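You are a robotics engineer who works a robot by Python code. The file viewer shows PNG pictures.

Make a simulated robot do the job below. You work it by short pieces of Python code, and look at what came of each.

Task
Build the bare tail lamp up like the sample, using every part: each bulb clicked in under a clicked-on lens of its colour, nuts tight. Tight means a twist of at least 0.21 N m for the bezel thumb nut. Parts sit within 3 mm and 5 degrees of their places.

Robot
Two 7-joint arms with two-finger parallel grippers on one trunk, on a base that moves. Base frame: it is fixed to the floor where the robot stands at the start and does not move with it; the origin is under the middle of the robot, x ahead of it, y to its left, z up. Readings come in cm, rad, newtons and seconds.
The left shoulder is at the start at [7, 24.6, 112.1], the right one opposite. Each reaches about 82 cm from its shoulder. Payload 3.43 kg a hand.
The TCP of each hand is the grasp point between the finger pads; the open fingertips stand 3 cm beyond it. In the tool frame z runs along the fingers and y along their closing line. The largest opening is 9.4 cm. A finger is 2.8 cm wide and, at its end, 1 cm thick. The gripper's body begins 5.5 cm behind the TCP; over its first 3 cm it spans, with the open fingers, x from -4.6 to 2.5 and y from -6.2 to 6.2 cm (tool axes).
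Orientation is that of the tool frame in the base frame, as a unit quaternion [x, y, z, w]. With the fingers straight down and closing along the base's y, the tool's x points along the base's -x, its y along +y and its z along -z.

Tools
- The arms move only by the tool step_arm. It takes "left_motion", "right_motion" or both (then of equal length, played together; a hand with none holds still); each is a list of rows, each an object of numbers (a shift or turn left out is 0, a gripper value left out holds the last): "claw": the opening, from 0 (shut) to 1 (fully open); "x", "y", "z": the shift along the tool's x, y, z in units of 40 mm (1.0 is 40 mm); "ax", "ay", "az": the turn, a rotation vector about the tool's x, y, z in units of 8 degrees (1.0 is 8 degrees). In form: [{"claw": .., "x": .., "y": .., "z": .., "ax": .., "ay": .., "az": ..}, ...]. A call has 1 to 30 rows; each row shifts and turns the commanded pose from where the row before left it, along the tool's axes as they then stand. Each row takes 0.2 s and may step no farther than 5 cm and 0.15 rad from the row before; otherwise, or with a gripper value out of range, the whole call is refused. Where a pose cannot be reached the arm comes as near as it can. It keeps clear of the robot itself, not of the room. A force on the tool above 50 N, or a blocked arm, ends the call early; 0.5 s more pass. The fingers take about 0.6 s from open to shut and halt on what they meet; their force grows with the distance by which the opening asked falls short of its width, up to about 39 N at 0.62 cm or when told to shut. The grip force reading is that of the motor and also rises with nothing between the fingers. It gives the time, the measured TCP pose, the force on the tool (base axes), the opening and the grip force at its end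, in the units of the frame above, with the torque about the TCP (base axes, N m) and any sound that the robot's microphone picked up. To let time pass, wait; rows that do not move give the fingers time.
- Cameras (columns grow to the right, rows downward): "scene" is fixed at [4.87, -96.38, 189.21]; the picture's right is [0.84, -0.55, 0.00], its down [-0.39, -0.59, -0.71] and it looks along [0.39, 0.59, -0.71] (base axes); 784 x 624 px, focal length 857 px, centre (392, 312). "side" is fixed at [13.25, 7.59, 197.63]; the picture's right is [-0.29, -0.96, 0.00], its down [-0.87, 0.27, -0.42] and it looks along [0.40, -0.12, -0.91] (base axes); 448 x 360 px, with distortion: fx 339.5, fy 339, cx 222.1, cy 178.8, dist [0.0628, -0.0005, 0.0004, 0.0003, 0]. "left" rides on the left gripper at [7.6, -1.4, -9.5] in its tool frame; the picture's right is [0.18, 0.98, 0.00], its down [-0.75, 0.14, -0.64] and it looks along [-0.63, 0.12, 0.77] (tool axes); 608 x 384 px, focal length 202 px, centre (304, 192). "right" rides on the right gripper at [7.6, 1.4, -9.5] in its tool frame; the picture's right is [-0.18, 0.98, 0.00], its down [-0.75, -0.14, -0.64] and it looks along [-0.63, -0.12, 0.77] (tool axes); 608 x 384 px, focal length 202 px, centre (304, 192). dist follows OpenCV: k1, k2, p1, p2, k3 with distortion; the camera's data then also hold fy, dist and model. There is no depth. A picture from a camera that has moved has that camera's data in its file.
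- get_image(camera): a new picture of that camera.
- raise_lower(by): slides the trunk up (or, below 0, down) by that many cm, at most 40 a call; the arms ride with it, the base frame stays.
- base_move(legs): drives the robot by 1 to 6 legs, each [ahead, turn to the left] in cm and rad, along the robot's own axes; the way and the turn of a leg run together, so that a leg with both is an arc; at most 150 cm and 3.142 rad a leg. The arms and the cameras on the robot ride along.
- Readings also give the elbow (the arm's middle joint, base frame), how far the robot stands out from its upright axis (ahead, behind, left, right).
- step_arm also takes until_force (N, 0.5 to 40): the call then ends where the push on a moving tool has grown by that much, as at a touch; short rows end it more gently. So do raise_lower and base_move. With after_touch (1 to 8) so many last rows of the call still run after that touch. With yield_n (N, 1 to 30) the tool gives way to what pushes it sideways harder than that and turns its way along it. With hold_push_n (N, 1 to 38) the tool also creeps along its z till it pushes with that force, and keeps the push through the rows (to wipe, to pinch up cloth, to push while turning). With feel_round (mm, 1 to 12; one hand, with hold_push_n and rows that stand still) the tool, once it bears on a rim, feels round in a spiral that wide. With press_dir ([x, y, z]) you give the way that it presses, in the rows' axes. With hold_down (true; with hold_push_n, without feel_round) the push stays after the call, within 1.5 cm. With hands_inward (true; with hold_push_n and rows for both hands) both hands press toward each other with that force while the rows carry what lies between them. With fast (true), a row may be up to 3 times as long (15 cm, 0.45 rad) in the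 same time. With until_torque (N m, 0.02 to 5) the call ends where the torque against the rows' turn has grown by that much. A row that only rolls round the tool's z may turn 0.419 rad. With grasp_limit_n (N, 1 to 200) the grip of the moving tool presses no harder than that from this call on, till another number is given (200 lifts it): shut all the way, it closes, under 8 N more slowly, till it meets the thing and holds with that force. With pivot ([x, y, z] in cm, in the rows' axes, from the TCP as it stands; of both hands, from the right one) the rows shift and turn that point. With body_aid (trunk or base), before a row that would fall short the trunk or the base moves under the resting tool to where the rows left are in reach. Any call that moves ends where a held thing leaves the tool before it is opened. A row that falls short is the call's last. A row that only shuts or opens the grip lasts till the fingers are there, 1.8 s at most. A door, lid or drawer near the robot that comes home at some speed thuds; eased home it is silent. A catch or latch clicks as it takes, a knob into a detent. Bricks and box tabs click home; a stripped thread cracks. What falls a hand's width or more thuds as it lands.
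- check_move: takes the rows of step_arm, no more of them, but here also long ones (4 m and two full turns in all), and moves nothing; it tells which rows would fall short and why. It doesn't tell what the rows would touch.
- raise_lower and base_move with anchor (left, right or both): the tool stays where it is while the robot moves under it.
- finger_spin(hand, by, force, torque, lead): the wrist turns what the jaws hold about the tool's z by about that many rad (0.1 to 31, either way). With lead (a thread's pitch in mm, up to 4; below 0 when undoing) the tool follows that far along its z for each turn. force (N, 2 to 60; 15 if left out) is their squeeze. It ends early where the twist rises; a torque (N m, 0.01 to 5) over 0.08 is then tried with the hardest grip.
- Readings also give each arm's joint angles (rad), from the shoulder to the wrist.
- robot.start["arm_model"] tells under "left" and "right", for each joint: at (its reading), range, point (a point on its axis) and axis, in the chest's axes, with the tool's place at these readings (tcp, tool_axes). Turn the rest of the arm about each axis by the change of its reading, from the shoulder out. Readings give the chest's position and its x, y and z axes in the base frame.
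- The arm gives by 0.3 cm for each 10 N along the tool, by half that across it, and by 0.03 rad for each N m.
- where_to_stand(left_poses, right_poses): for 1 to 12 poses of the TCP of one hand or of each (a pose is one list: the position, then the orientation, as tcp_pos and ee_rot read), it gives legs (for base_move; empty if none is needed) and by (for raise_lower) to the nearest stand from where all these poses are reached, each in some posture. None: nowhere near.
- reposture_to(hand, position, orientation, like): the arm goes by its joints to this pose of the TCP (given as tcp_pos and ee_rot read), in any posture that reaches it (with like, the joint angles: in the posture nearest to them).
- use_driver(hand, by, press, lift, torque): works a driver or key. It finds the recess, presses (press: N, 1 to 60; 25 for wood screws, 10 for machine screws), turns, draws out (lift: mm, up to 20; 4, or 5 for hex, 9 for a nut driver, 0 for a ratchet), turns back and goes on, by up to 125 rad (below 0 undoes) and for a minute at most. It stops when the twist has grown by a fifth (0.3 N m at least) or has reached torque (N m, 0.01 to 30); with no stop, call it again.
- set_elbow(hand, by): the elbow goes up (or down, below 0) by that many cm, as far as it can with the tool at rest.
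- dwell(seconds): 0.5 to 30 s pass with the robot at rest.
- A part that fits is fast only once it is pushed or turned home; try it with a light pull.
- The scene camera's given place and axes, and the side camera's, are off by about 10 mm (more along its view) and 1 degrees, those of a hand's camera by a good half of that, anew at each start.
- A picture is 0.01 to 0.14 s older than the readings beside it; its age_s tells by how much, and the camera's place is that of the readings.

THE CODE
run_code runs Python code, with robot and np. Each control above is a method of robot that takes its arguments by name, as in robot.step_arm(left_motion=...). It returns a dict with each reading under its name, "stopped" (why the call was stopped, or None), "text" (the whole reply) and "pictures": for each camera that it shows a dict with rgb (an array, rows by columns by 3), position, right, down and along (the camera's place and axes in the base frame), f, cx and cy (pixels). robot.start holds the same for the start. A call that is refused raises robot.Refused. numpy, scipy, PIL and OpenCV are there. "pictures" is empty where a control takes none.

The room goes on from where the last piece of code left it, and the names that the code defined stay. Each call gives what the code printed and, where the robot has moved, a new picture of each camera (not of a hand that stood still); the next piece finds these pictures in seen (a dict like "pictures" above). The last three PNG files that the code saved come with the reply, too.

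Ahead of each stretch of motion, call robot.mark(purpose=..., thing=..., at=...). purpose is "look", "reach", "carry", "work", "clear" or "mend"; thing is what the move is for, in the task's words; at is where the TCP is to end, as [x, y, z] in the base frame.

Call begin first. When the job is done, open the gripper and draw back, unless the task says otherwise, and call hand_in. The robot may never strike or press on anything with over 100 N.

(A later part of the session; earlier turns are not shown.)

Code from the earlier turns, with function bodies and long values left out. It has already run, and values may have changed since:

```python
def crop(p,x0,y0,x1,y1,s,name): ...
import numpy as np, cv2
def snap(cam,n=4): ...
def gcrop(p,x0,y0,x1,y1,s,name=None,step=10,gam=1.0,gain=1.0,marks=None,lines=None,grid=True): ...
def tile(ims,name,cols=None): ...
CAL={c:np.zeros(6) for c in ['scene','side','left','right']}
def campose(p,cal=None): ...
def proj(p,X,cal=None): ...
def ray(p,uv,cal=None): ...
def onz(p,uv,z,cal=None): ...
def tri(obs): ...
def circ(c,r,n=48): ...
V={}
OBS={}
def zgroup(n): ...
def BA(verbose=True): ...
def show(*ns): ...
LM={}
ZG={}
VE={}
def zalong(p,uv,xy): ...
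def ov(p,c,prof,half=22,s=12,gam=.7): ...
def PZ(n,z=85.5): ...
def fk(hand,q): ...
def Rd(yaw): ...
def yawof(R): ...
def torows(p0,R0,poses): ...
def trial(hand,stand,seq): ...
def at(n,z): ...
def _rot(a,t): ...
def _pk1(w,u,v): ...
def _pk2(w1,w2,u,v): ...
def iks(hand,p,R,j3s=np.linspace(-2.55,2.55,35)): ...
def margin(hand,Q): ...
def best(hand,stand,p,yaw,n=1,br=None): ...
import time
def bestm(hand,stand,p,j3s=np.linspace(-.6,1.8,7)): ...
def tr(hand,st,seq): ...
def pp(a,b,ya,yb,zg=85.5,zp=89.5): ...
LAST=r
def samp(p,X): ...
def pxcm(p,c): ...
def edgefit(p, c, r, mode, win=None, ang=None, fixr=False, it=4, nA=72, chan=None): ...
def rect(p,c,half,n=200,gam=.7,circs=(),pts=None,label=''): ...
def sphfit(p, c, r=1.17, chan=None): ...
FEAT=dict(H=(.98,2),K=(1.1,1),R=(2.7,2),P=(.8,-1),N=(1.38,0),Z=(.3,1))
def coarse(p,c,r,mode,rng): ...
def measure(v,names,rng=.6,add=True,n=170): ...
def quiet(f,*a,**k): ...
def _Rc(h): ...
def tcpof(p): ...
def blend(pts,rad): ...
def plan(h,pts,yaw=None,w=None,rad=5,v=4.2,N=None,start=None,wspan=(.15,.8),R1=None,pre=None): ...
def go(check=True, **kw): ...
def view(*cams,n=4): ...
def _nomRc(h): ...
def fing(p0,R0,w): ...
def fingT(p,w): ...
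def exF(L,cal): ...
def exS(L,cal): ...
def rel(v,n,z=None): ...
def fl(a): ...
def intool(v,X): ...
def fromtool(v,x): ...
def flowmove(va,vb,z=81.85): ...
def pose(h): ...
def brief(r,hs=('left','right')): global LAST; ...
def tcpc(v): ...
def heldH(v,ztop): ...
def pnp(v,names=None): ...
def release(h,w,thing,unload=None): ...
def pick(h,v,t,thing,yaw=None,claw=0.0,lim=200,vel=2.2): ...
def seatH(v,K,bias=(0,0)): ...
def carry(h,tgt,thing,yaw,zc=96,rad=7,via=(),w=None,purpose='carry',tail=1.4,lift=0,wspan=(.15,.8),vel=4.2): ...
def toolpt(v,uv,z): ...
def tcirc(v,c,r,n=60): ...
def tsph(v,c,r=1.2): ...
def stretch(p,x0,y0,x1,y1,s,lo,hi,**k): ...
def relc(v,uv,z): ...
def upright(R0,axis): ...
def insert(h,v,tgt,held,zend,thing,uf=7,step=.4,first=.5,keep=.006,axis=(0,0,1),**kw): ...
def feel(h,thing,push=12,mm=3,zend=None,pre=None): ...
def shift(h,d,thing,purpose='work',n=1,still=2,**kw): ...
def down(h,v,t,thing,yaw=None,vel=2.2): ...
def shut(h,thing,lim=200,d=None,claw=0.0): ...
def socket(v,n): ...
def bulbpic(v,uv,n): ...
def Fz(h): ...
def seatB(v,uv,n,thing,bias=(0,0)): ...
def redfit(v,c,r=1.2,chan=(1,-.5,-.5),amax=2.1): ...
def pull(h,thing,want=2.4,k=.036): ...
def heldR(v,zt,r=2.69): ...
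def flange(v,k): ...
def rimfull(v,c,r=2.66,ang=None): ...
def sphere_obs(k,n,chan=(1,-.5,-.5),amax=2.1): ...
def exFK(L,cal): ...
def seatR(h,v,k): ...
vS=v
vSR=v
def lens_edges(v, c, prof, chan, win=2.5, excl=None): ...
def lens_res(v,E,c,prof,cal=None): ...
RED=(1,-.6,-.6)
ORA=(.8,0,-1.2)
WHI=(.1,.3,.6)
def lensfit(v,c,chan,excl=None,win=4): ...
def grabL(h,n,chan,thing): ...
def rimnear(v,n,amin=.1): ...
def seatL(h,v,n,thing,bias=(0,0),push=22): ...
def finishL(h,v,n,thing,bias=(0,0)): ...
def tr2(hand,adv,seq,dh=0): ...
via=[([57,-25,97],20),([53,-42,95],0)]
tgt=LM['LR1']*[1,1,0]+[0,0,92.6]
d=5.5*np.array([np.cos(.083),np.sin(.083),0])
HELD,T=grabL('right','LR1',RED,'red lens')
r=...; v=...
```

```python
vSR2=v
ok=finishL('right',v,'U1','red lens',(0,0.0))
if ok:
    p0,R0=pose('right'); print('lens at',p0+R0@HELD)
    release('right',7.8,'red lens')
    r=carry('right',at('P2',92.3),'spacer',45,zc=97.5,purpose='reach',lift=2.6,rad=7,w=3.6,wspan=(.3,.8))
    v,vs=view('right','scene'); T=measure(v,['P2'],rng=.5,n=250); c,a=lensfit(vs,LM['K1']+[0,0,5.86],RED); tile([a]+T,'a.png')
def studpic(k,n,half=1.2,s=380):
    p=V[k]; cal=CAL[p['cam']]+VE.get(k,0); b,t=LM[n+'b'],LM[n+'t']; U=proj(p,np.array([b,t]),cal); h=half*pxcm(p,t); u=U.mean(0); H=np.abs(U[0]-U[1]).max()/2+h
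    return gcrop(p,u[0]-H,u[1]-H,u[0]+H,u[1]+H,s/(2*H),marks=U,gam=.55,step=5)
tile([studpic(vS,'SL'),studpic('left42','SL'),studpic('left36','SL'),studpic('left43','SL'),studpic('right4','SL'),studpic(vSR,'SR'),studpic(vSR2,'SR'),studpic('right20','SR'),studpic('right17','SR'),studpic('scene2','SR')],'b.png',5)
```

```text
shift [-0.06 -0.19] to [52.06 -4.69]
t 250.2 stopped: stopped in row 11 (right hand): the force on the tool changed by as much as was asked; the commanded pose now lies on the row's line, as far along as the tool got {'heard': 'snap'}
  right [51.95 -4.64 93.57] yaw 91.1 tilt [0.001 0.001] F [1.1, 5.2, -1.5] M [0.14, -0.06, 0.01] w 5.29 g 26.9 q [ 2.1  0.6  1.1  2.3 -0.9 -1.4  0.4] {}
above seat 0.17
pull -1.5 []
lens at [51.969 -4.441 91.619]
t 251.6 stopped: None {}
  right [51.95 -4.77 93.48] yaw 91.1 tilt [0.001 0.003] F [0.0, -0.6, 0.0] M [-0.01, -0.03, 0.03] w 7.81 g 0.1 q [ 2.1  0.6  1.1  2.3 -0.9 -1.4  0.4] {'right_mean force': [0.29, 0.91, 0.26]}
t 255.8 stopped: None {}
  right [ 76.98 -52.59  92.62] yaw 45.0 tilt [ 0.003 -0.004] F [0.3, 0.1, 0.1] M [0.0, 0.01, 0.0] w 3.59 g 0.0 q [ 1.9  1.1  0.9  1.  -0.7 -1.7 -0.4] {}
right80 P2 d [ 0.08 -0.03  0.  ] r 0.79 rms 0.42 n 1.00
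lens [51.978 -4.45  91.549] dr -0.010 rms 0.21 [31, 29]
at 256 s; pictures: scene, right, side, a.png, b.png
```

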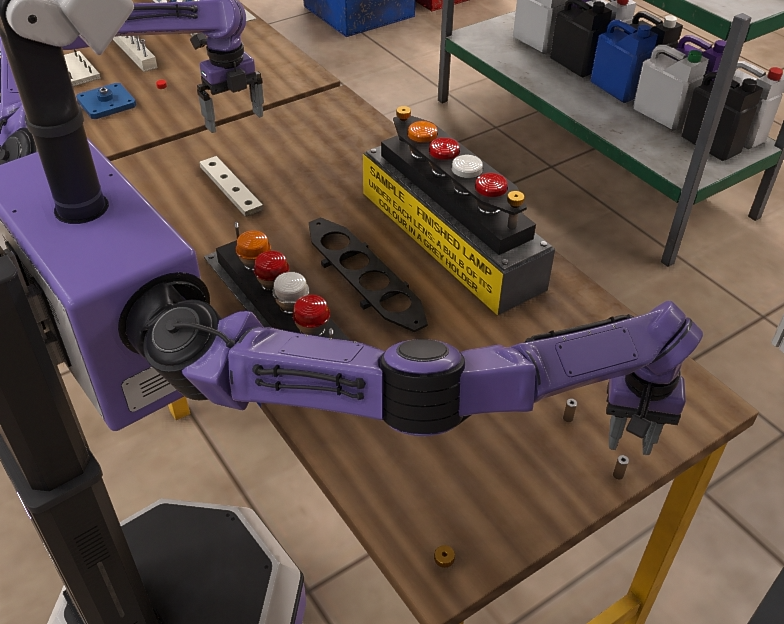

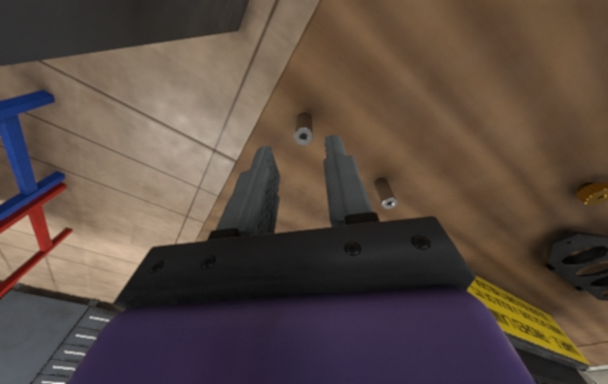

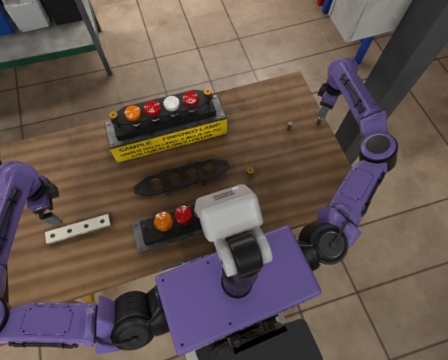

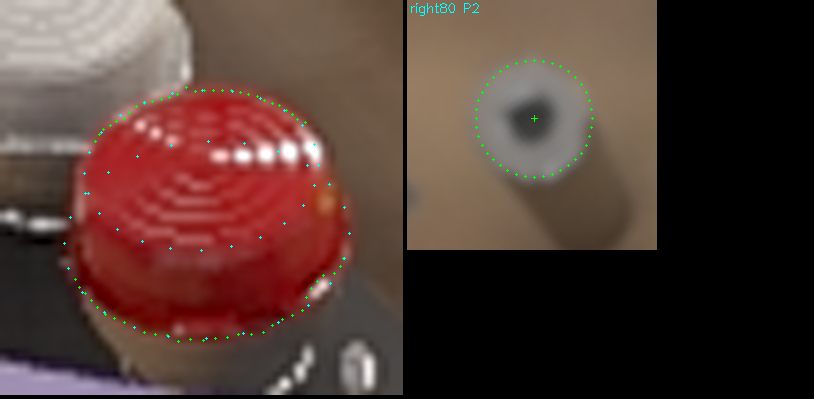

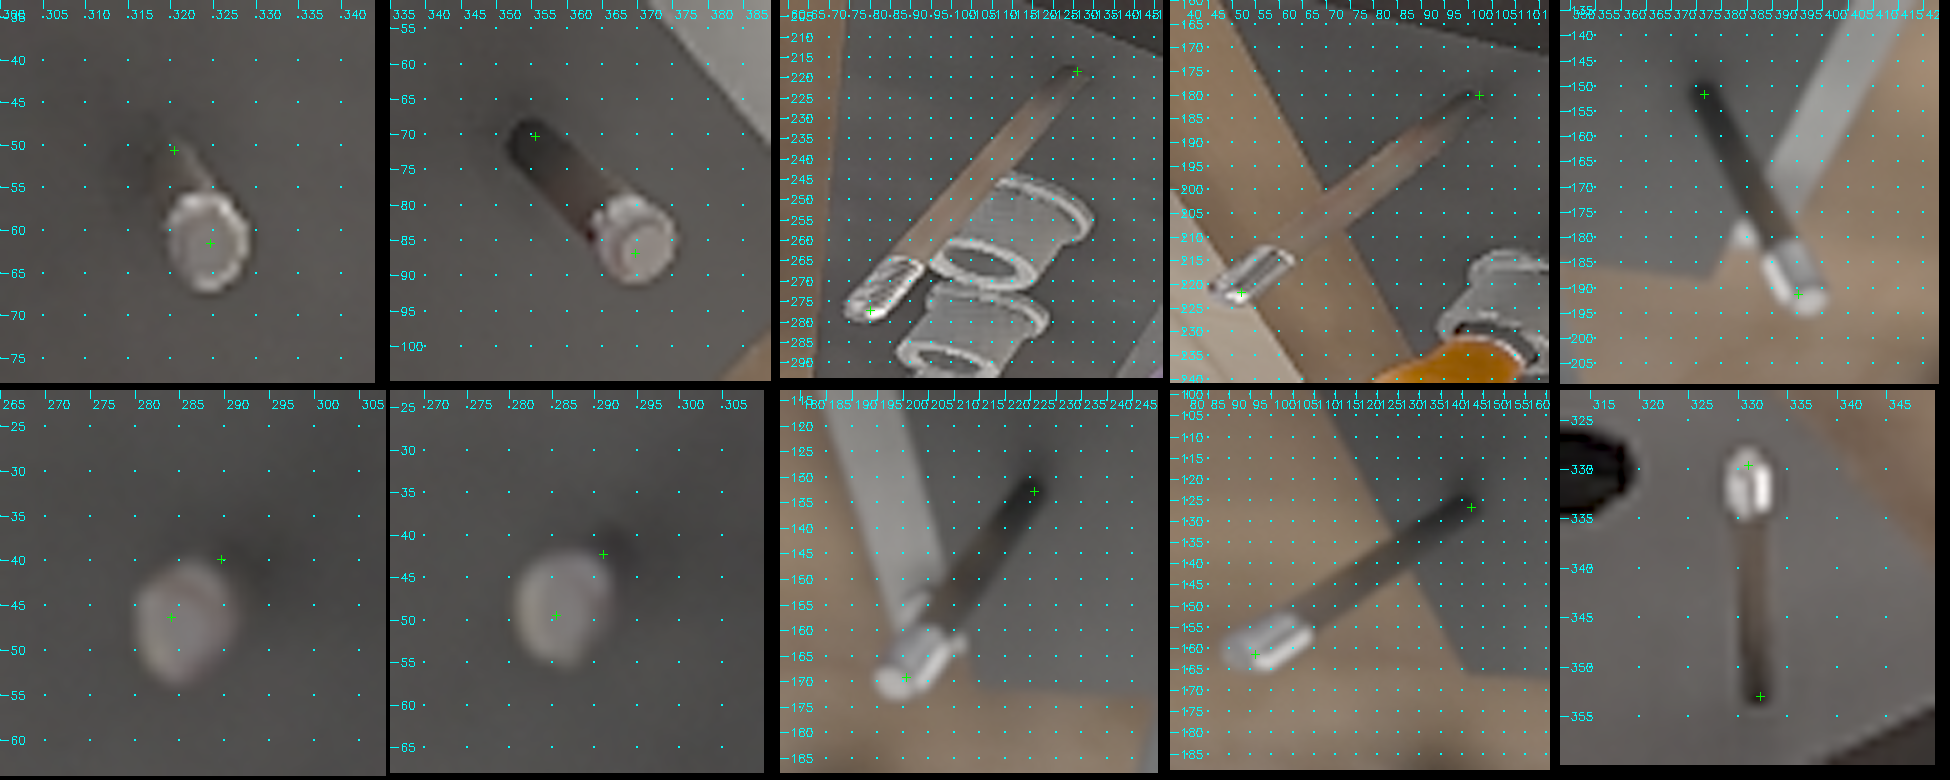

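```python
for k,n,u in [(vS,'SLt',(324.3,62.0)),('left42','SLt',(370.3,86.9)),('left36','SLt',(76.5,277.8)),('left43','SLt',(48.2,221.7)),('right4','SLt',(396.3,192.3)),(vSR,'SRt',(284.3,48.2)),(vSR2,'SRt',(285.5,50.0)),('right20','SRt',(200.6,170.3)),('right17','SRt',(93.5,162.3)),('scene2','SRt',(331.0,329.2))]:
    OBS.setdefault(k,{})[n]=u
for k in ('left0','right0','scene0','side0'):
    for n in('SLb','SRb'): OBS[k].pop(n,None)
OBS[v].pop('P2'); FEAT['P']=(.8,0)
p=V[v]; f=edgefit(p,LM['P2'],.3,1,win=.15); f2=edgefit(p,f['c'],.8,-1,win=.15,chan=(0,0,1)); print(f['c'],f['r'],f2['c'],f2['r']); OBS[v]['P2']=tuple((f['uv']+f2['uv'])/2)
f2=edgefit(p,LM['P1'],.8,-1,win=.25,chan=(0,0,1)); OBS[v]['P1']=tuple(f2['uv'])
for k in list(OBS):
    if len(OBS[k])<2 and V[k]['cam'] in('left','right'): OBS.pop(k)
for k in ('scene48','scene52','scene56'): OBS.pop(k,None)
t0=time.time(); BA(); print(time.time()-t0); show('SLt','SRt','K1','K4','P1','P2','N1','N2','U1','U2','U3','U4'); print(np.linalg.norm(LM['SLt']-LM['SRt']),(LM['SLt']+LM['SRt'])/2,np.mean([LM['K'+k] for k in '1234'],0))
```

```text
[ 76.973 -52.45   85.691] 0.301206546355022 [ 76.992 -52.463  85.691] 0.7953719101790383
side0 rms 0.20 [('LR2', [-0.2, -1.0])] 
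right75 rms 0.04 [] [ 0.035  0.024  0.017 -0.     0.     0.   ]
right79 rms 0.04 [] [-0.005 -0.06  -0.027  0.    -0.    -0.   ]
right80 rms 0.05 [] [ 0.003 -0.003 -0.014 -0.     0.     0.   ]
scene [ 0.879 -0.041  1.408] [ 0.997  0.583 -0.231] sd [0.198 0.228 0.154] [0.089 0.077 0.065]
side [-0.596  0.215  0.156] [ 0.143  0.248 -0.387] sd [0.351 0.481 0.132] [0.224 0.156 0.062]
left [-0.216  0.065 -0.526] [ 0.099 -0.618  0.765] sd [0.032 0.064 0.075] [0.104 0.063 0.055]
right [0.372 0.135 0.197] [-0.218 -0.489 -0.597] sd [0.029 0.057 0.074] [0.098 0.062 0.049]
22.035771131515503
SLt [51.56 22.18 91.15] [0.03 0.04 0.08]
SRt [ 52.13 -10.72  91.15] [0.03 0.03 0.08]
K1 [52.04 -4.47 85.67] [0.03 0.03 0.08]
K4 [51.7  15.92 85.67] [0.04 0.04 0.08]
P1 [ 77.98 -40.2   85.69] [0.05 0.05 0.09]
P2 [ 76.96 -52.45  85.69] [0.05 0.05 0.09]
N1 [ 63.96 -18.99  83.64] [0.05 0.05 0.09]
N2 [ 46.68 -49.7   83.64] [0.05 0.05 0.09]
U1 [52.06 -4.55 89.36] [0.04 0.04 0.09]
U2 [51.88  2.4  89.36] [0.04 0.05 0.09]
U3 [51.8   9.19 89.36] [0.05 0.07 0.09]
U4 [51.7  15.78 89.36] [0.05 0.07 0.09]
32.90877341228962 [51.842  5.733 91.155] [51.872  5.736 85.668]
at 256 s; pictures: none, as the robot has not moved
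```

```python
def heldP(v,zt):
    p=V[v]; p0,R0=tcpof(p); a0=np.arctan2(R0[1,0],R0[0,0]); c=coarse(p,p0+R0@[0,0,zt],.3,1,.35)
    f=edgefit(p,c,.3,1,win=.12); x=R0.T@(f['c']-p0); print('held',x.round(3),'r %.2f rms %.2f'%(f['r'],f['rms']))
    return x,gcrop(p,280,130,325,195,7,lines=[proj(p,f['E']),(tcirc(v,x,.8),(0,255,255)),(tcirc(v,x+[0,0,3.9],.8),(255,0,255))],gam=.6,grid=False)
pick('right',v,LM['P2']+[0,0,1.35],'spacer',lim=25)
vg=view('right'); f2=edgefit(V[vg],LM['P1'],.8,-1,win=.25,chan=(0,0,1)); OBS[vg]={'P1':tuple(f2['uv'])}; p0,R0=pnp(vg); HELD,im=heldP(vg,p0[2]-LM['P2'][2]); tile([im],'b.png')
if 1.2<LAST['right_grip_width']<1.8:
    r=carry('right',np.array(at('SLt',98.6))-Rd(91)@[HELD[0],HELD[1],0],'spacer',91,zc=100,via=[[60,0,100]],lift=1.5,rad=8,tail=.8)
    if r:
        v,vs,vl=view('right','scene','left'); x,im=heldP(v,HELD[2]); u=proj(V[v],LM['SLt'])
        tile([gcrop(V[v],280,105,325,170,12,marks=[u,proj(V[v],LM['SLt']-[0,0,5.48])],lines=[(tcirc(v,x+[0,0,3.9],.8),(255,0,255)),proj(V[v],circ(LM['SLt'],.3,20))],gam=.6,step=5)],'a.png')
```

```text
t 258.6 stopped: None {}
  right [ 76.9  -52.33  87.23] yaw 45.0 tilt [-0.003  0.   ] F [0.6, 0.0, -0.3] M [0.02, 0.0, 0.03] w 1.47 g 22.9 q [ 1.8  1.   0.9  0.9 -0.7 -1.5 -0.5] {'right_mean force': [0.07, 0.05, 0.0]}
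pnp [ 0.006 -0.114  0.08   0.001 -0.001 -0.   ] res 0.18
held [ 0.054 -0.039  1.43 ] r 0.35 rms 0.22
t 264.4 stopped: None {}
  right [51.3  22.21 98.23] yaw 90.9 tilt [0.005 0.002] F [0.6, 0.2, -0.3] M [0.02, -0.05, 0.0] w 1.47 g 22.4 q [ 2.1 -0.3  1.3  1.4 -0.6 -1.5  0.5] {}
held [-0.078 -0.039  1.43 ] r 0.25 rms 0.46
at 264 s; pictures: scene, right, side, b.png, a.png
```

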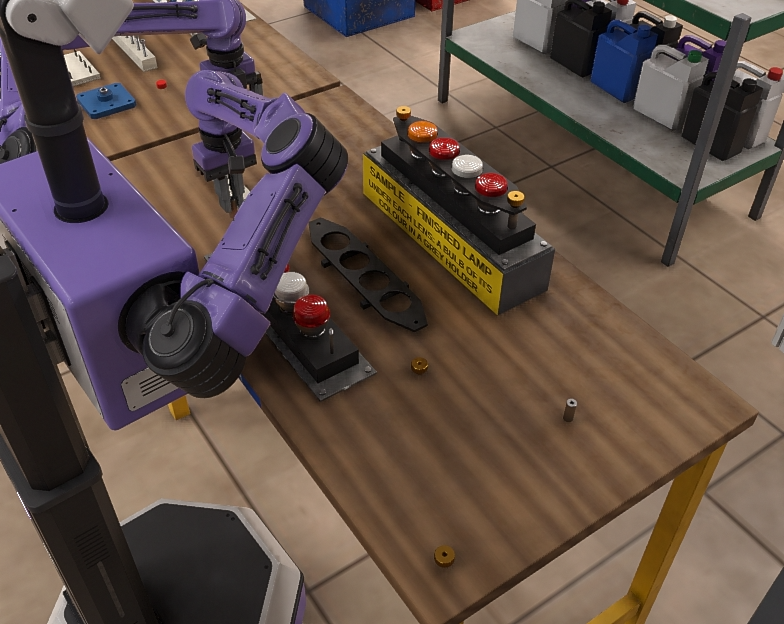

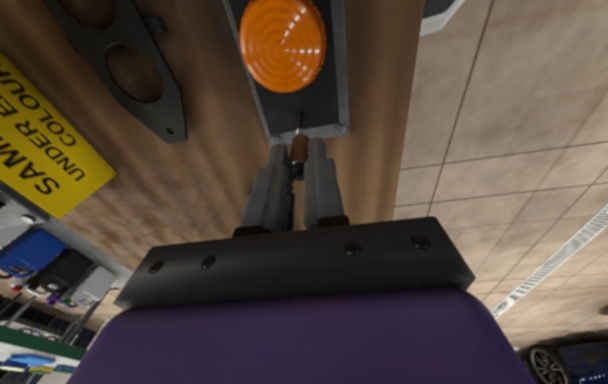

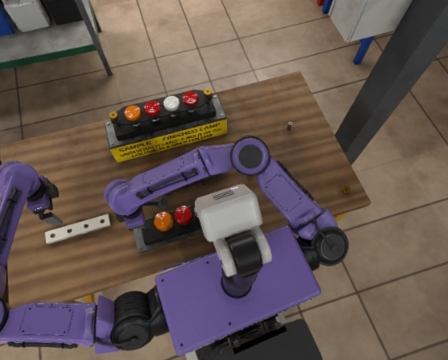

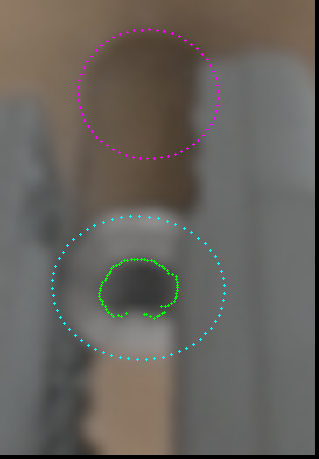

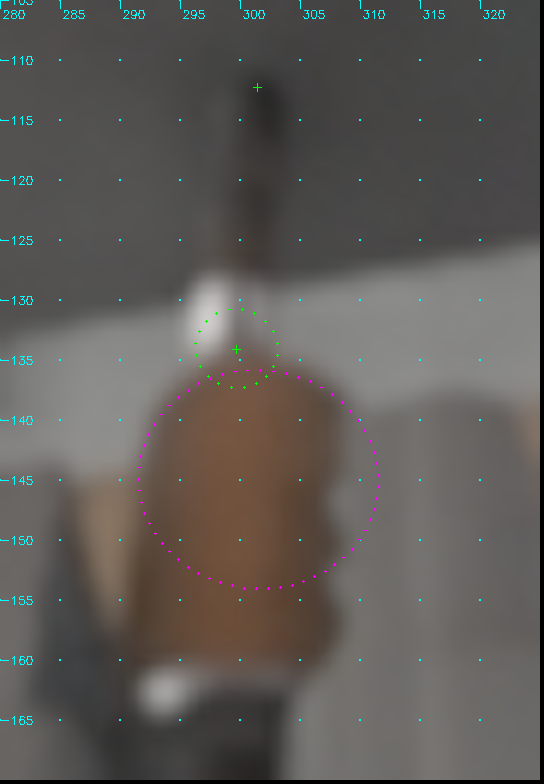

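```python
LM['L4']=np.array([51.69,15.87,91.55]); LM['L1']=np.array([51.98,-4.45,91.55]); LM['L2']=np.array([51.87,2.38,91.55]); LM['L3']=np.array([51.76,9.14,91.55]); ZG.update(L1='LL',L2='LL',L3='LL',L4='LL')
c,a=lensfit(v,LM['L4'],ORA); OBS[v]={'L4':tuple(proj(V[v],c)),'SLb':(301.6,112.7)}; LM['SLb']=LM['SLt']-[0,0,5.48]; LM['SRb']=LM['SRt']-[0,0,5.48]
print(pnp(v)[0],tcpof(V[v])[0])
HELD=np.array([.04,-.04,1.45]); zs=85.67+HELD[2]+3.89
r=insert('right',v,LM['SLt'],HELD+[0,0,3.89],zs-.5,'spacer',uf=4,step=.5,first=.6)
print('above seat',pose('right')[0][2]-zs)
v=view('right'); gcrop(V[v],275,105,330,175,9,'a.png',gam=.6,step=5)
```

```text
lens [51.75  16.085 91.55 ] dr 0.063 rms 0.52 [22, 17]
pnp [ 0.017 -0.138 -0.135 -0.001 -0.001  0.   ] res 1.14
[51.266 22.057 98.349] [51.307 22.238 98.328]
shift [0.22 0.16] to [51.49 22.21]
t 267.1 stopped: stopped in row 11 (right hand): the force on the tool changed by as much as was asked; the commanded pose now lies on the row's line, as far along as the tool got {}
  right [51.62 22.3  94.14] yaw 90.9 tilt [0.003 0.002] F [-1.9, 0.8, -0.3] M [0.06, 0.07, 0.0] w 1.41 g 21.7 q [ 2.  -0.3  1.3  1.4 -0.6 -1.5  0.5] {}
above seat 3.1274988485189823
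at 267 s; pictures: scene, right, side, a.png
```

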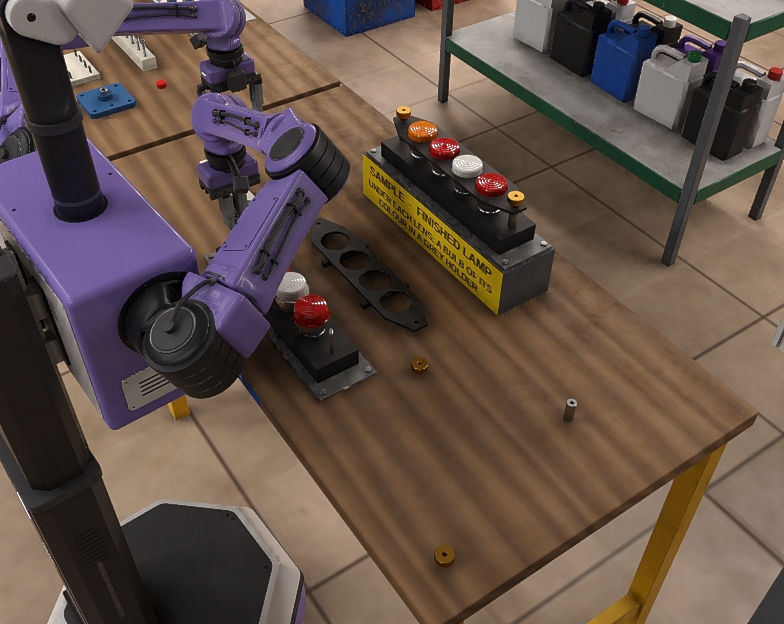

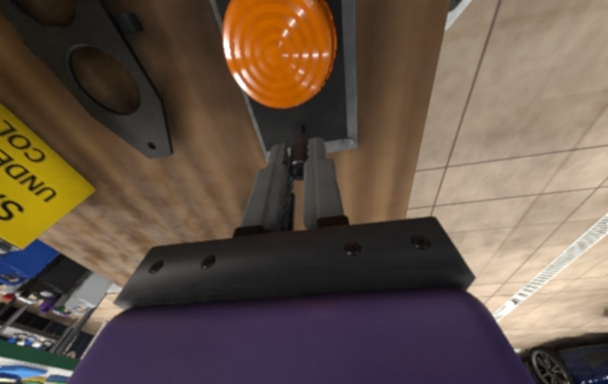

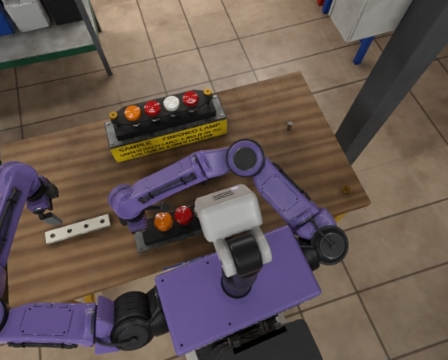

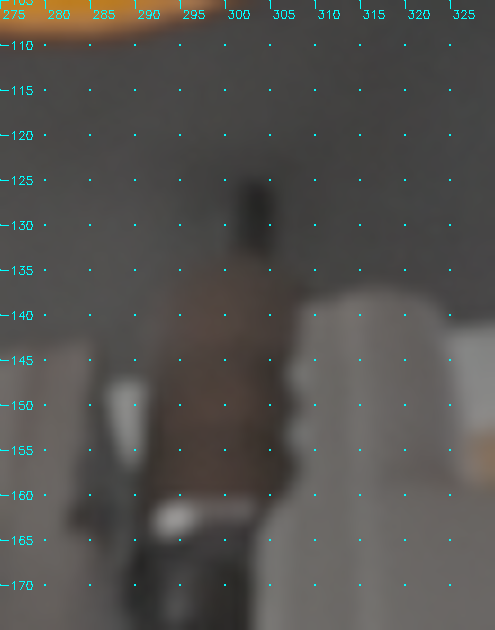

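```python
def slide(h,zend,thing,lat=(0,0),uf=9,step=.45,**kw):
    p,R=pose(h); robot.mark(purpose='carry',thing=thing,at=fl([p[0]+lat[0],p[1]+lat[1],zend]))
    n=max(2,int(np.ceil((p[2]-zend)/step))); W=[(np.array([p[0]+lat[0],p[1]+lat[1],z]),R) for z in np.linspace(p[2],zend,n+1)[1:]]
    return brief(robot.step_arm(**{h+'_motion':torows(p,R,W)},until_force=uf,**kw),(h,))
r=slide('right',zs-.6,'spacer',(-.07,0.01))
print('above seat',pose('right')[0][2]-zs)
v=view('right'); gcrop(V[v],275,115,330,195,8,'a.png',gam=.6,step=5)
```

```text
t 269.8 stopped: stopped in row 9 (right hand): the force on the tool changed by as much as was asked; the commanded pose now lies on the row's line, as far along as the tool got {}
  right [51.54 22.31 91.21] yaw 90.9 tilt [0.002 0.003] F [-3.1, 1.7, 0.4] M [0.08, 0.12, 0.0] w 1.41 g 21.8 q [ 2.  -0.3  1.2  1.4 -0.7 -1.4  0.4] {}
above seat 0.19981576536082457
at 270 s; pictures: scene, right, side, a.png
```

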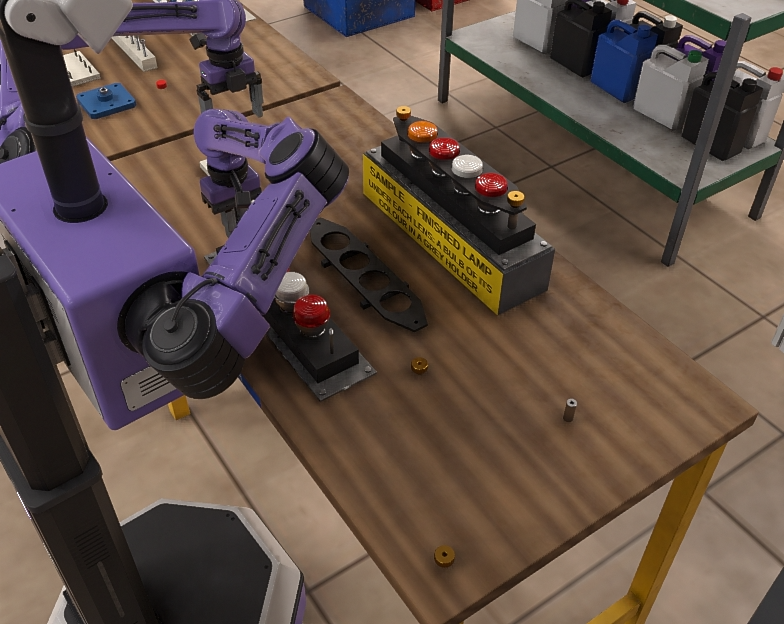

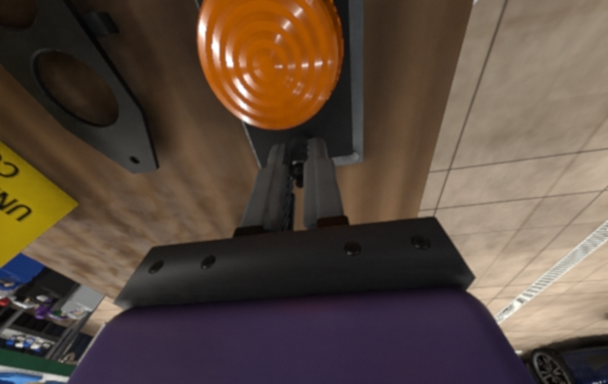

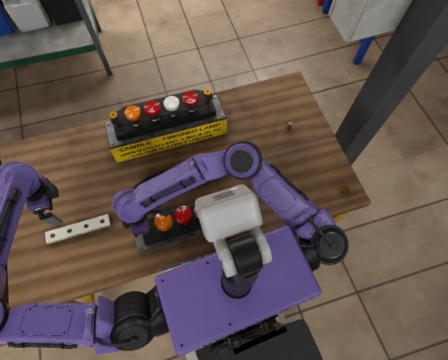

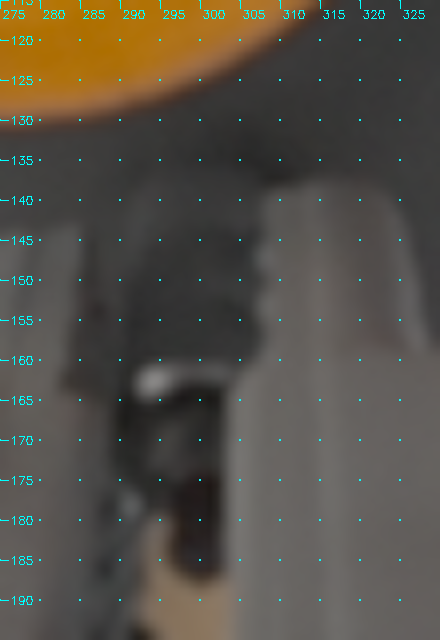

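```python
release('right',3.4,'spacer')
r=carry('right',at('P1',92.3),'spacer',50,zc=97.8,purpose='reach',lift=4.2,rad=6,via=[[62,2,97.8]])
v,vs=view('right','scene')
p=V[v]; c=coarse(p,LM['P1'],.3,1,.4); f=edgefit(p,c,.3,1,win=.15); f2=edgefit(p,f['c'],.8,-1,win=.15,chan=(0,0,1)); print(f['c'],f['r'],f2['c'],f2['r']); OBS[v]={'P1':tuple((f['uv']+f2['uv'])/2)}; print(pnp(v)[0])
tile([ov(V[vs],LM['SLt'],[(.3,0),(.8,-1.55),(.8,-5.45)],20,12),rect(p,LM['P1'],1.6,300,circs=[(f2['c'],.8)])],'a.png')
```

```text
t 270.5 stopped: None {}
  right [51.65 22.23 91.19] yaw 90.9 tilt [0.004 0.002] F [0.0, -0.4, 0.5] M [-0.02, 0.01, -0.02] w 3.39 g 0.0 q [ 2.  -0.3  1.2  1.4 -0.7 -1.4  0.4] {'right_mean force': [-0.58, 0.24, 0.04]}
t 275.5 stopped: None {}
  right [ 78.1  -40.04  92.49] yaw 50.1 tilt [ 0.002 -0.001] F [-0.1, -0.1, -0.1] M [0.0, 0.01, 0.0] w 3.39 g 0.1 q [ 2.   1.   0.8  1.2 -0.8 -1.6 -0.2] {}
[ 77.948 -40.233  85.691] 0.2960526346855374 [ 77.962 -40.24   85.691] 0.7915178877157666
pnp [ 0.03   0.033  0.028 -0.    -0.    -0.   ] res 0.1
[ 78.156 -40.077  92.498]
at 275 s; pictures: scene, right, side, a.png
```

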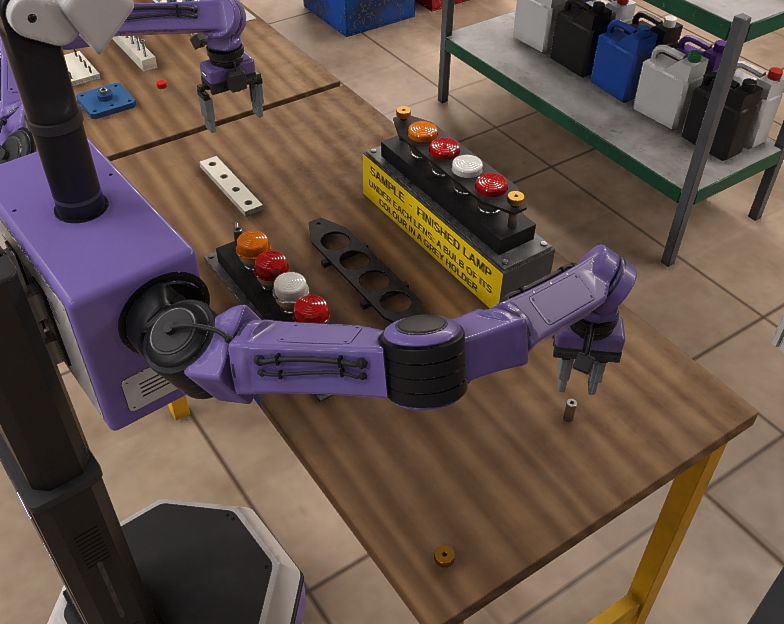

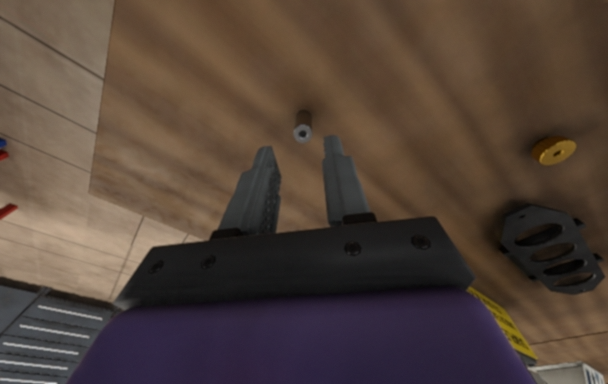

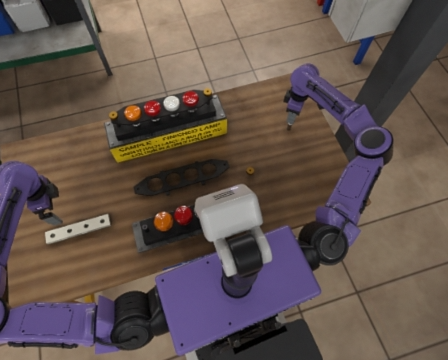

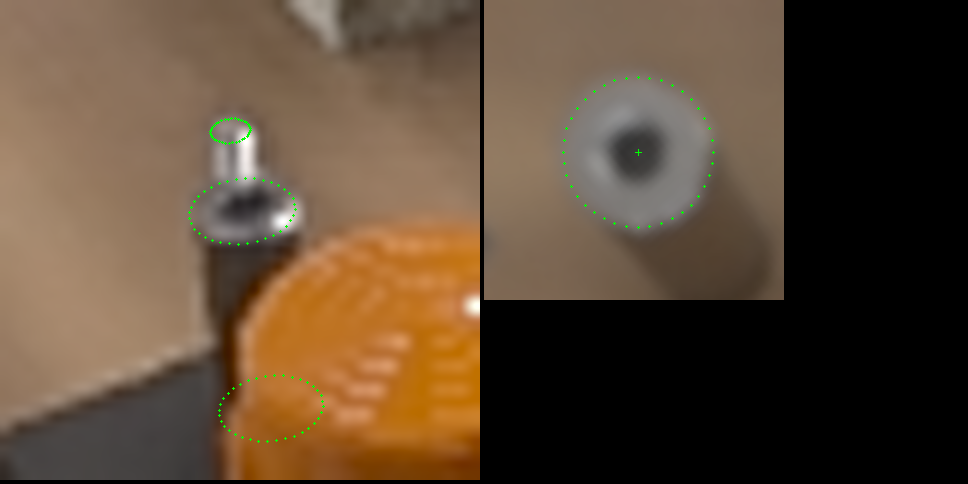

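```python
pick('right',v,LM['P1']+[0,0,1.35],'spacer',lim=25)
vg=view('right'); p0,R0=pose('right'); HELD,im=heldP(vg,(p0[2]-LM['P1'][2])*.7+.3*1.35); tile([im],'b.png')
if 1.2<LAST['right_grip_width']<1.8:
    r=carry('right',np.array(at('SRt',99))-Rd(91)@[HELD[0],HELD[1],0],'spacer',91,zc=100,lift=1.5,rad=8,tail=.6)
    if r:
        v=view('right',n=8); u=proj(V[v],LM['SRt']); print(u,proj(V[v],LM['SRb']),tcpof(V[v])[0])
        tile([gcrop(V[v],280,100,325,170,12,marks=[u,proj(V[v],LM['SRb'])],lines=[(tcirc(v,HELD+[0,0,3.9],.8),(255,0,255)),proj(V[v],circ(LM['SRt'],.3,20))],gam=.6,step=5),stretch(V[v],280,100,325,170,12,25,100,step=5)],'a.png')
```

```text
t 277.6 stopped: None {}
  right [ 78.1  -40.18  86.94] yaw 50.2 tilt [-0.001 -0.002] F [-0.1, -0.7, 0.5] M [0.02, 0.03, -0.02] w 1.46 g 17.7 q [ 1.9  1.   0.9  1.2 -0.8 -1.5 -0.2] {'right_mean force': [0.16, 0.19, -0.12]}
held [-0.04  -0.023  1.281] r 0.30 rms 0.18
t 281.5 stopped: None {}
  right [ 52.11 -10.8   99.09] yaw 91.0 tilt [-0.003  0.   ] F [-0.3, -0.6, -0.4] M [-0.03, -0.02, 0.0] w 1.45 g 20.5 q [ 2.3  0.9  1.   2.4 -0.7 -1.6  0.3] {}
[302.76  132.306] [303.473 111.577] [ 52.161 -10.862  99.079]
at 281 s; pictures: scene, right, side, b.png, a.png
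```

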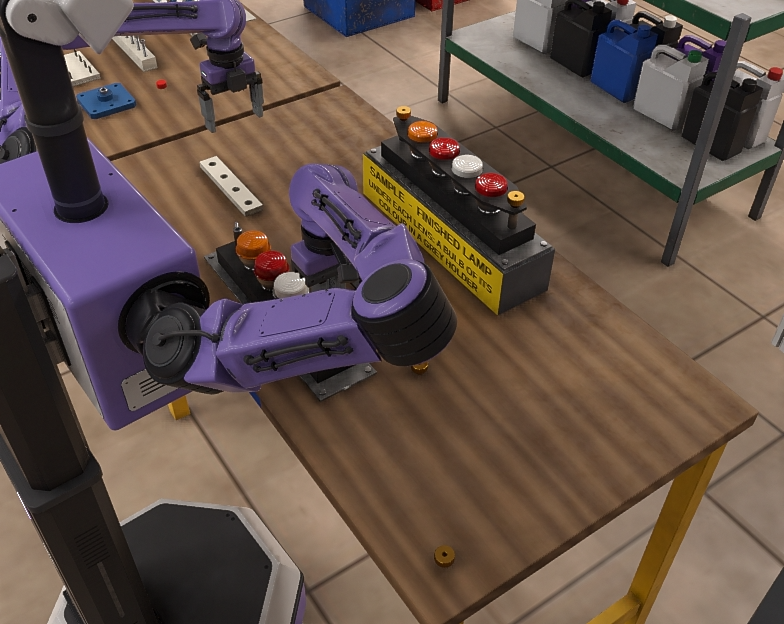

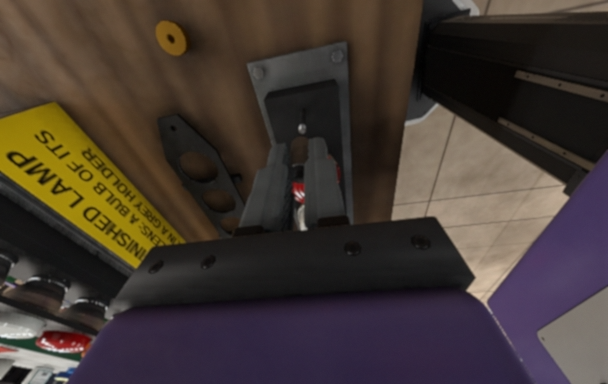

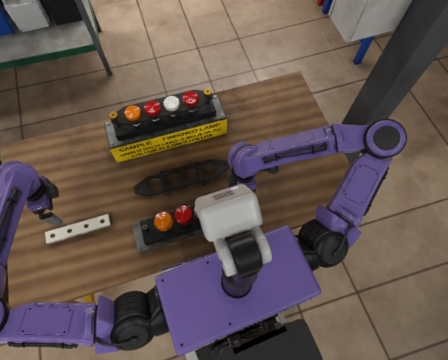

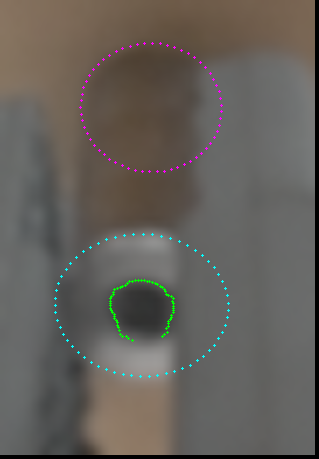

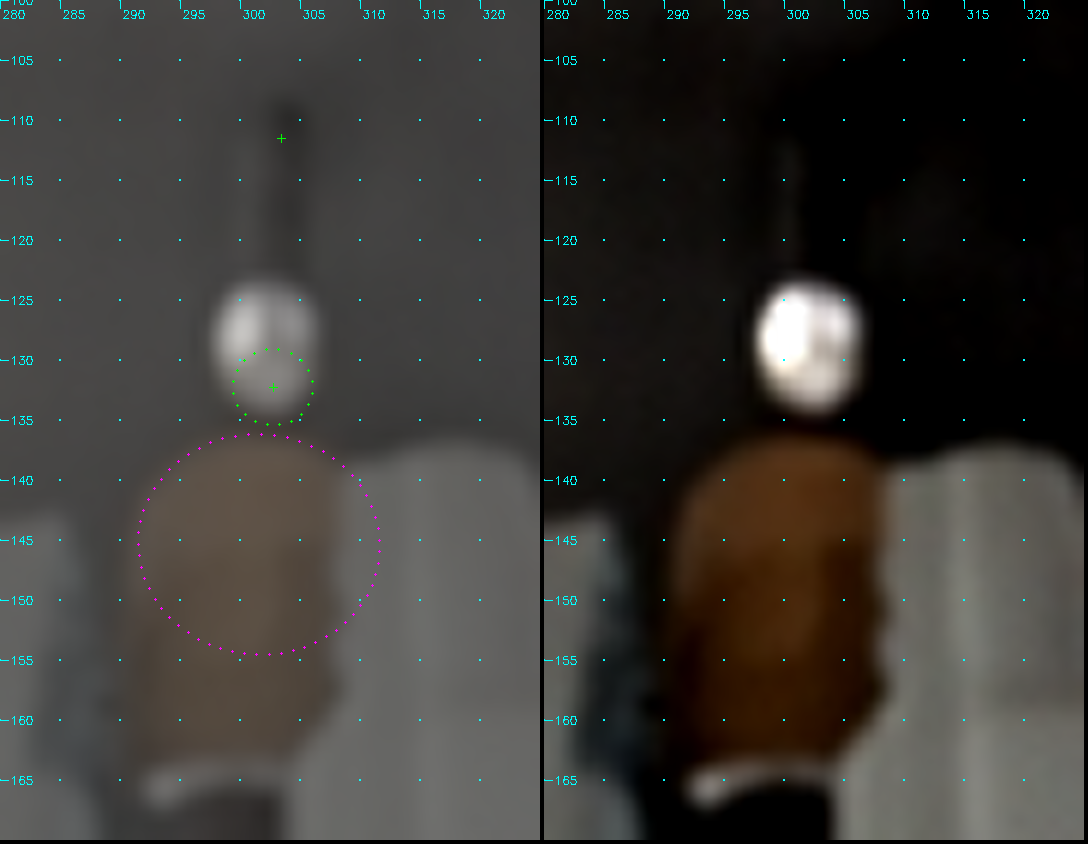

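```python
OBS[v]={'SRt':(302.3,131.5)}; measure(v,['N1'],rng=.3); print(pnp(v)[0]); tg=relc(v,OBS[v]['SRt'],91.15); print(tg)
HELD[1]=-.05; zs=85.75+HELD[2]+3.89
r=insert('right',v,tg,HELD+[0,0,3.89],zs-.5,'spacer',uf=7,step=.5,first=.6)
d=pose('right')[0][2]-zs; print('above seat',d)
if d>5.0:
    r=feel('right','spacer',push=9,mm=2.5,zend=zs); d=pose('right')[0][2]-zs; print('above seat',d)
v=view('right'); gcrop(V[v],275,115,330,195,7,'a.png',gam=.6,step=5)
```

```text
right87 N1 d [ 0.05 -0.1   0.  ] r 1.39 rms 0.21 n 1.00
pnp [ 0.048  0.05   0.066 -0.     0.     0.   ] res 0.11
[ 52.126 -10.771  99.064]
[ 52.119 -10.711  91.15 ]
shift [-0.04  0.01] to [ 52.09 -10.76]
t 285.9 stopped: stopped in row 18 (right hand): the force on the tool changed by as much as was asked; the commanded pose now lies on the row's line, as far along as the tool got {}
  right [ 52.01 -10.69  90.87] yaw 91.0 tilt [-0.001  0.002] F [-0.3, -0.7, 0.7] M [0.02, -0.05, 0.03] w 1.45 g 23.0 q [ 2.1  0.8  0.9  2.4 -1.  -1.4  0.3] {}
above seat -0.056020714353522294
at 286 s; pictures: scene, right, side, a.png
```

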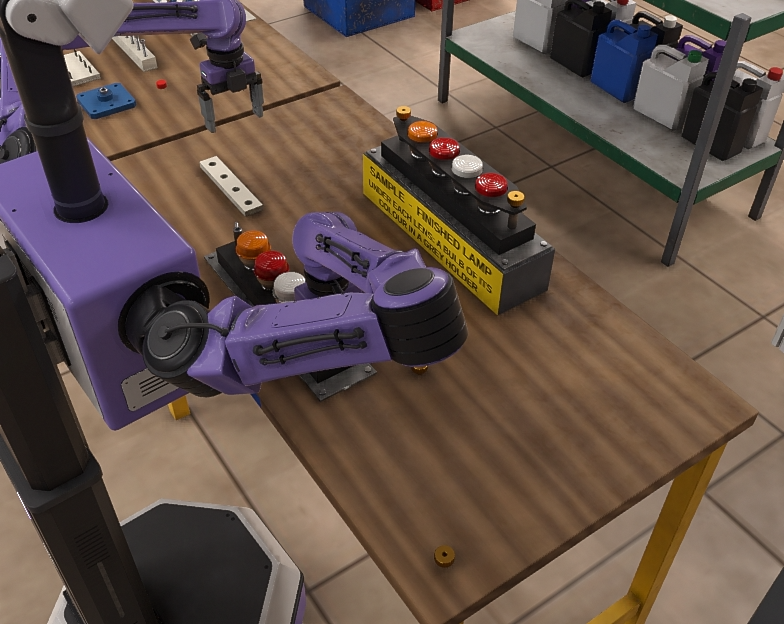

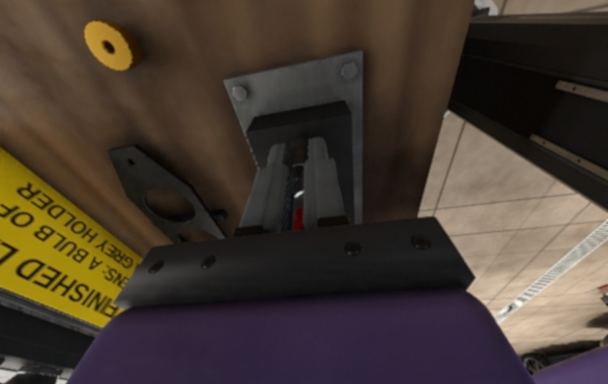

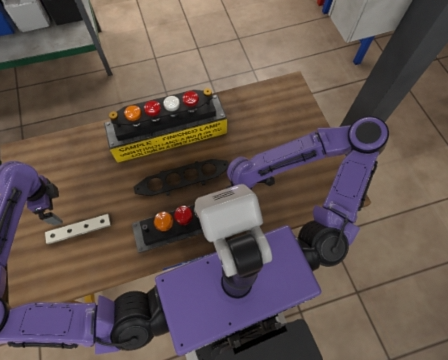

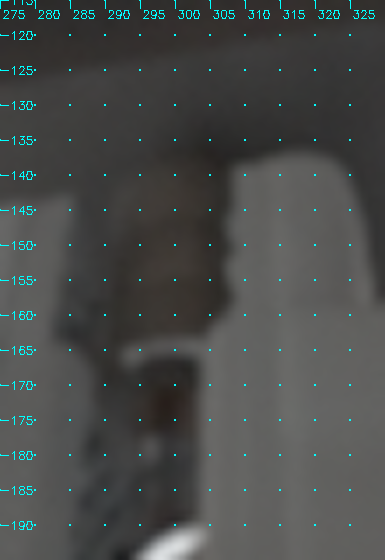

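```python
release('right',3.4,'spacer')
r=carry('right',at('N2',91),'bezel thumb nut',0,zc=96.5,purpose='reach',lift=4.2,rad=9,via=[[58,-24,96],[54,-42,95.5]],w=4.8)
vR,vs=view('right','scene',n=8); vs0=vs
def rect2(k,x0,x1,y0,y1,z,s=22,gam=.55,pts=(),grid=True):
    p=V[k]; cal=CAL[p['cam']]+VE.get(k,0); ys=y1-(np.arange(int((y1-y0)*s))+.5)/s; xs=x1-(np.arange(int((x1-x0)*s))+.5)/s
    X=np.stack([xs[:,None]+0*ys[None],ys[None]+0*xs[:,None],z+0*xs[:,None]*ys[None]],-1); uv=proj(p,X,cal).astype(np.float32)-.5
    im=cv2.remap(p['rgb'].astype(np.float32),uv[...,0],uv[...,1],cv2.INTER_CUBIC); im=(np.clip(im/255,0,1)**gam*255).astype(np.uint8).copy()
    if grid:
        for y in range(int(np.ceil(y0)),int(y1)+1):
            if y%2==0: cv2.putText(im,str(y),(int((y1-y)*s)-6,10),0,.35,(0,255,255),1)
            for x in range(int(np.ceil(x0)),int(x1)+1):
                a,b=int((x1-x)*s),int((y1-y)*s); im[max(a-1,0):a+1,max(b-1,0):b+1]=(0,255,255)
        for x in range(int(np.ceil(x0)),int(x1)+1):
            if x%2==0: cv2.putText(im,str(x),(2,int((x1-x)*s)+4),0,.35,(0,255,255),1)
    for L in pts:
        for q in L:
            a,b=int((x1-q[0])*s),int((y1-q[1])*s)
            if 0<=a<im.shape[0] and 0<=b<im.shape[1]: cv2.circle(im,(b,a),1,(0,255,0),-1)
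    cv2.putText(im,k,(30,im.shape[0]-6),0,.5,(255,255,0),1)
    return im
tile([rect2(k,63,75,-14,26,83.4,s=36) for k in('left1',vs,'left45')],'a.png',1)
```

```text
t 286.4 stopped: None {}
  right [ 52.01 -10.68  90.85] yaw 91.0 tilt [-0.001  0.   ] F [-0.4, 0.3, 0.0] M [-0.01, 0.03, -0.01] w 3.43 g 0.0 q [ 2.1  0.8  0.9  2.4 -1.  -1.4  0.3] {'right_mean force': [-0.41, 0.59, -0.03]}
t 290.7 stopped: None {}
  right [ 46.64 -49.84  91.04] yaw -0.2 tilt [-0.002  0.003] F [0.0, 0.0, -0.6] M [0.01, -0.02, 0.0] w 4.87 g 0.0 q [ 2.2  2.3  1.2  2.2 -1.  -2.4  0.9] {}
at 291 s; pictures: scene, right, side, a.png
```

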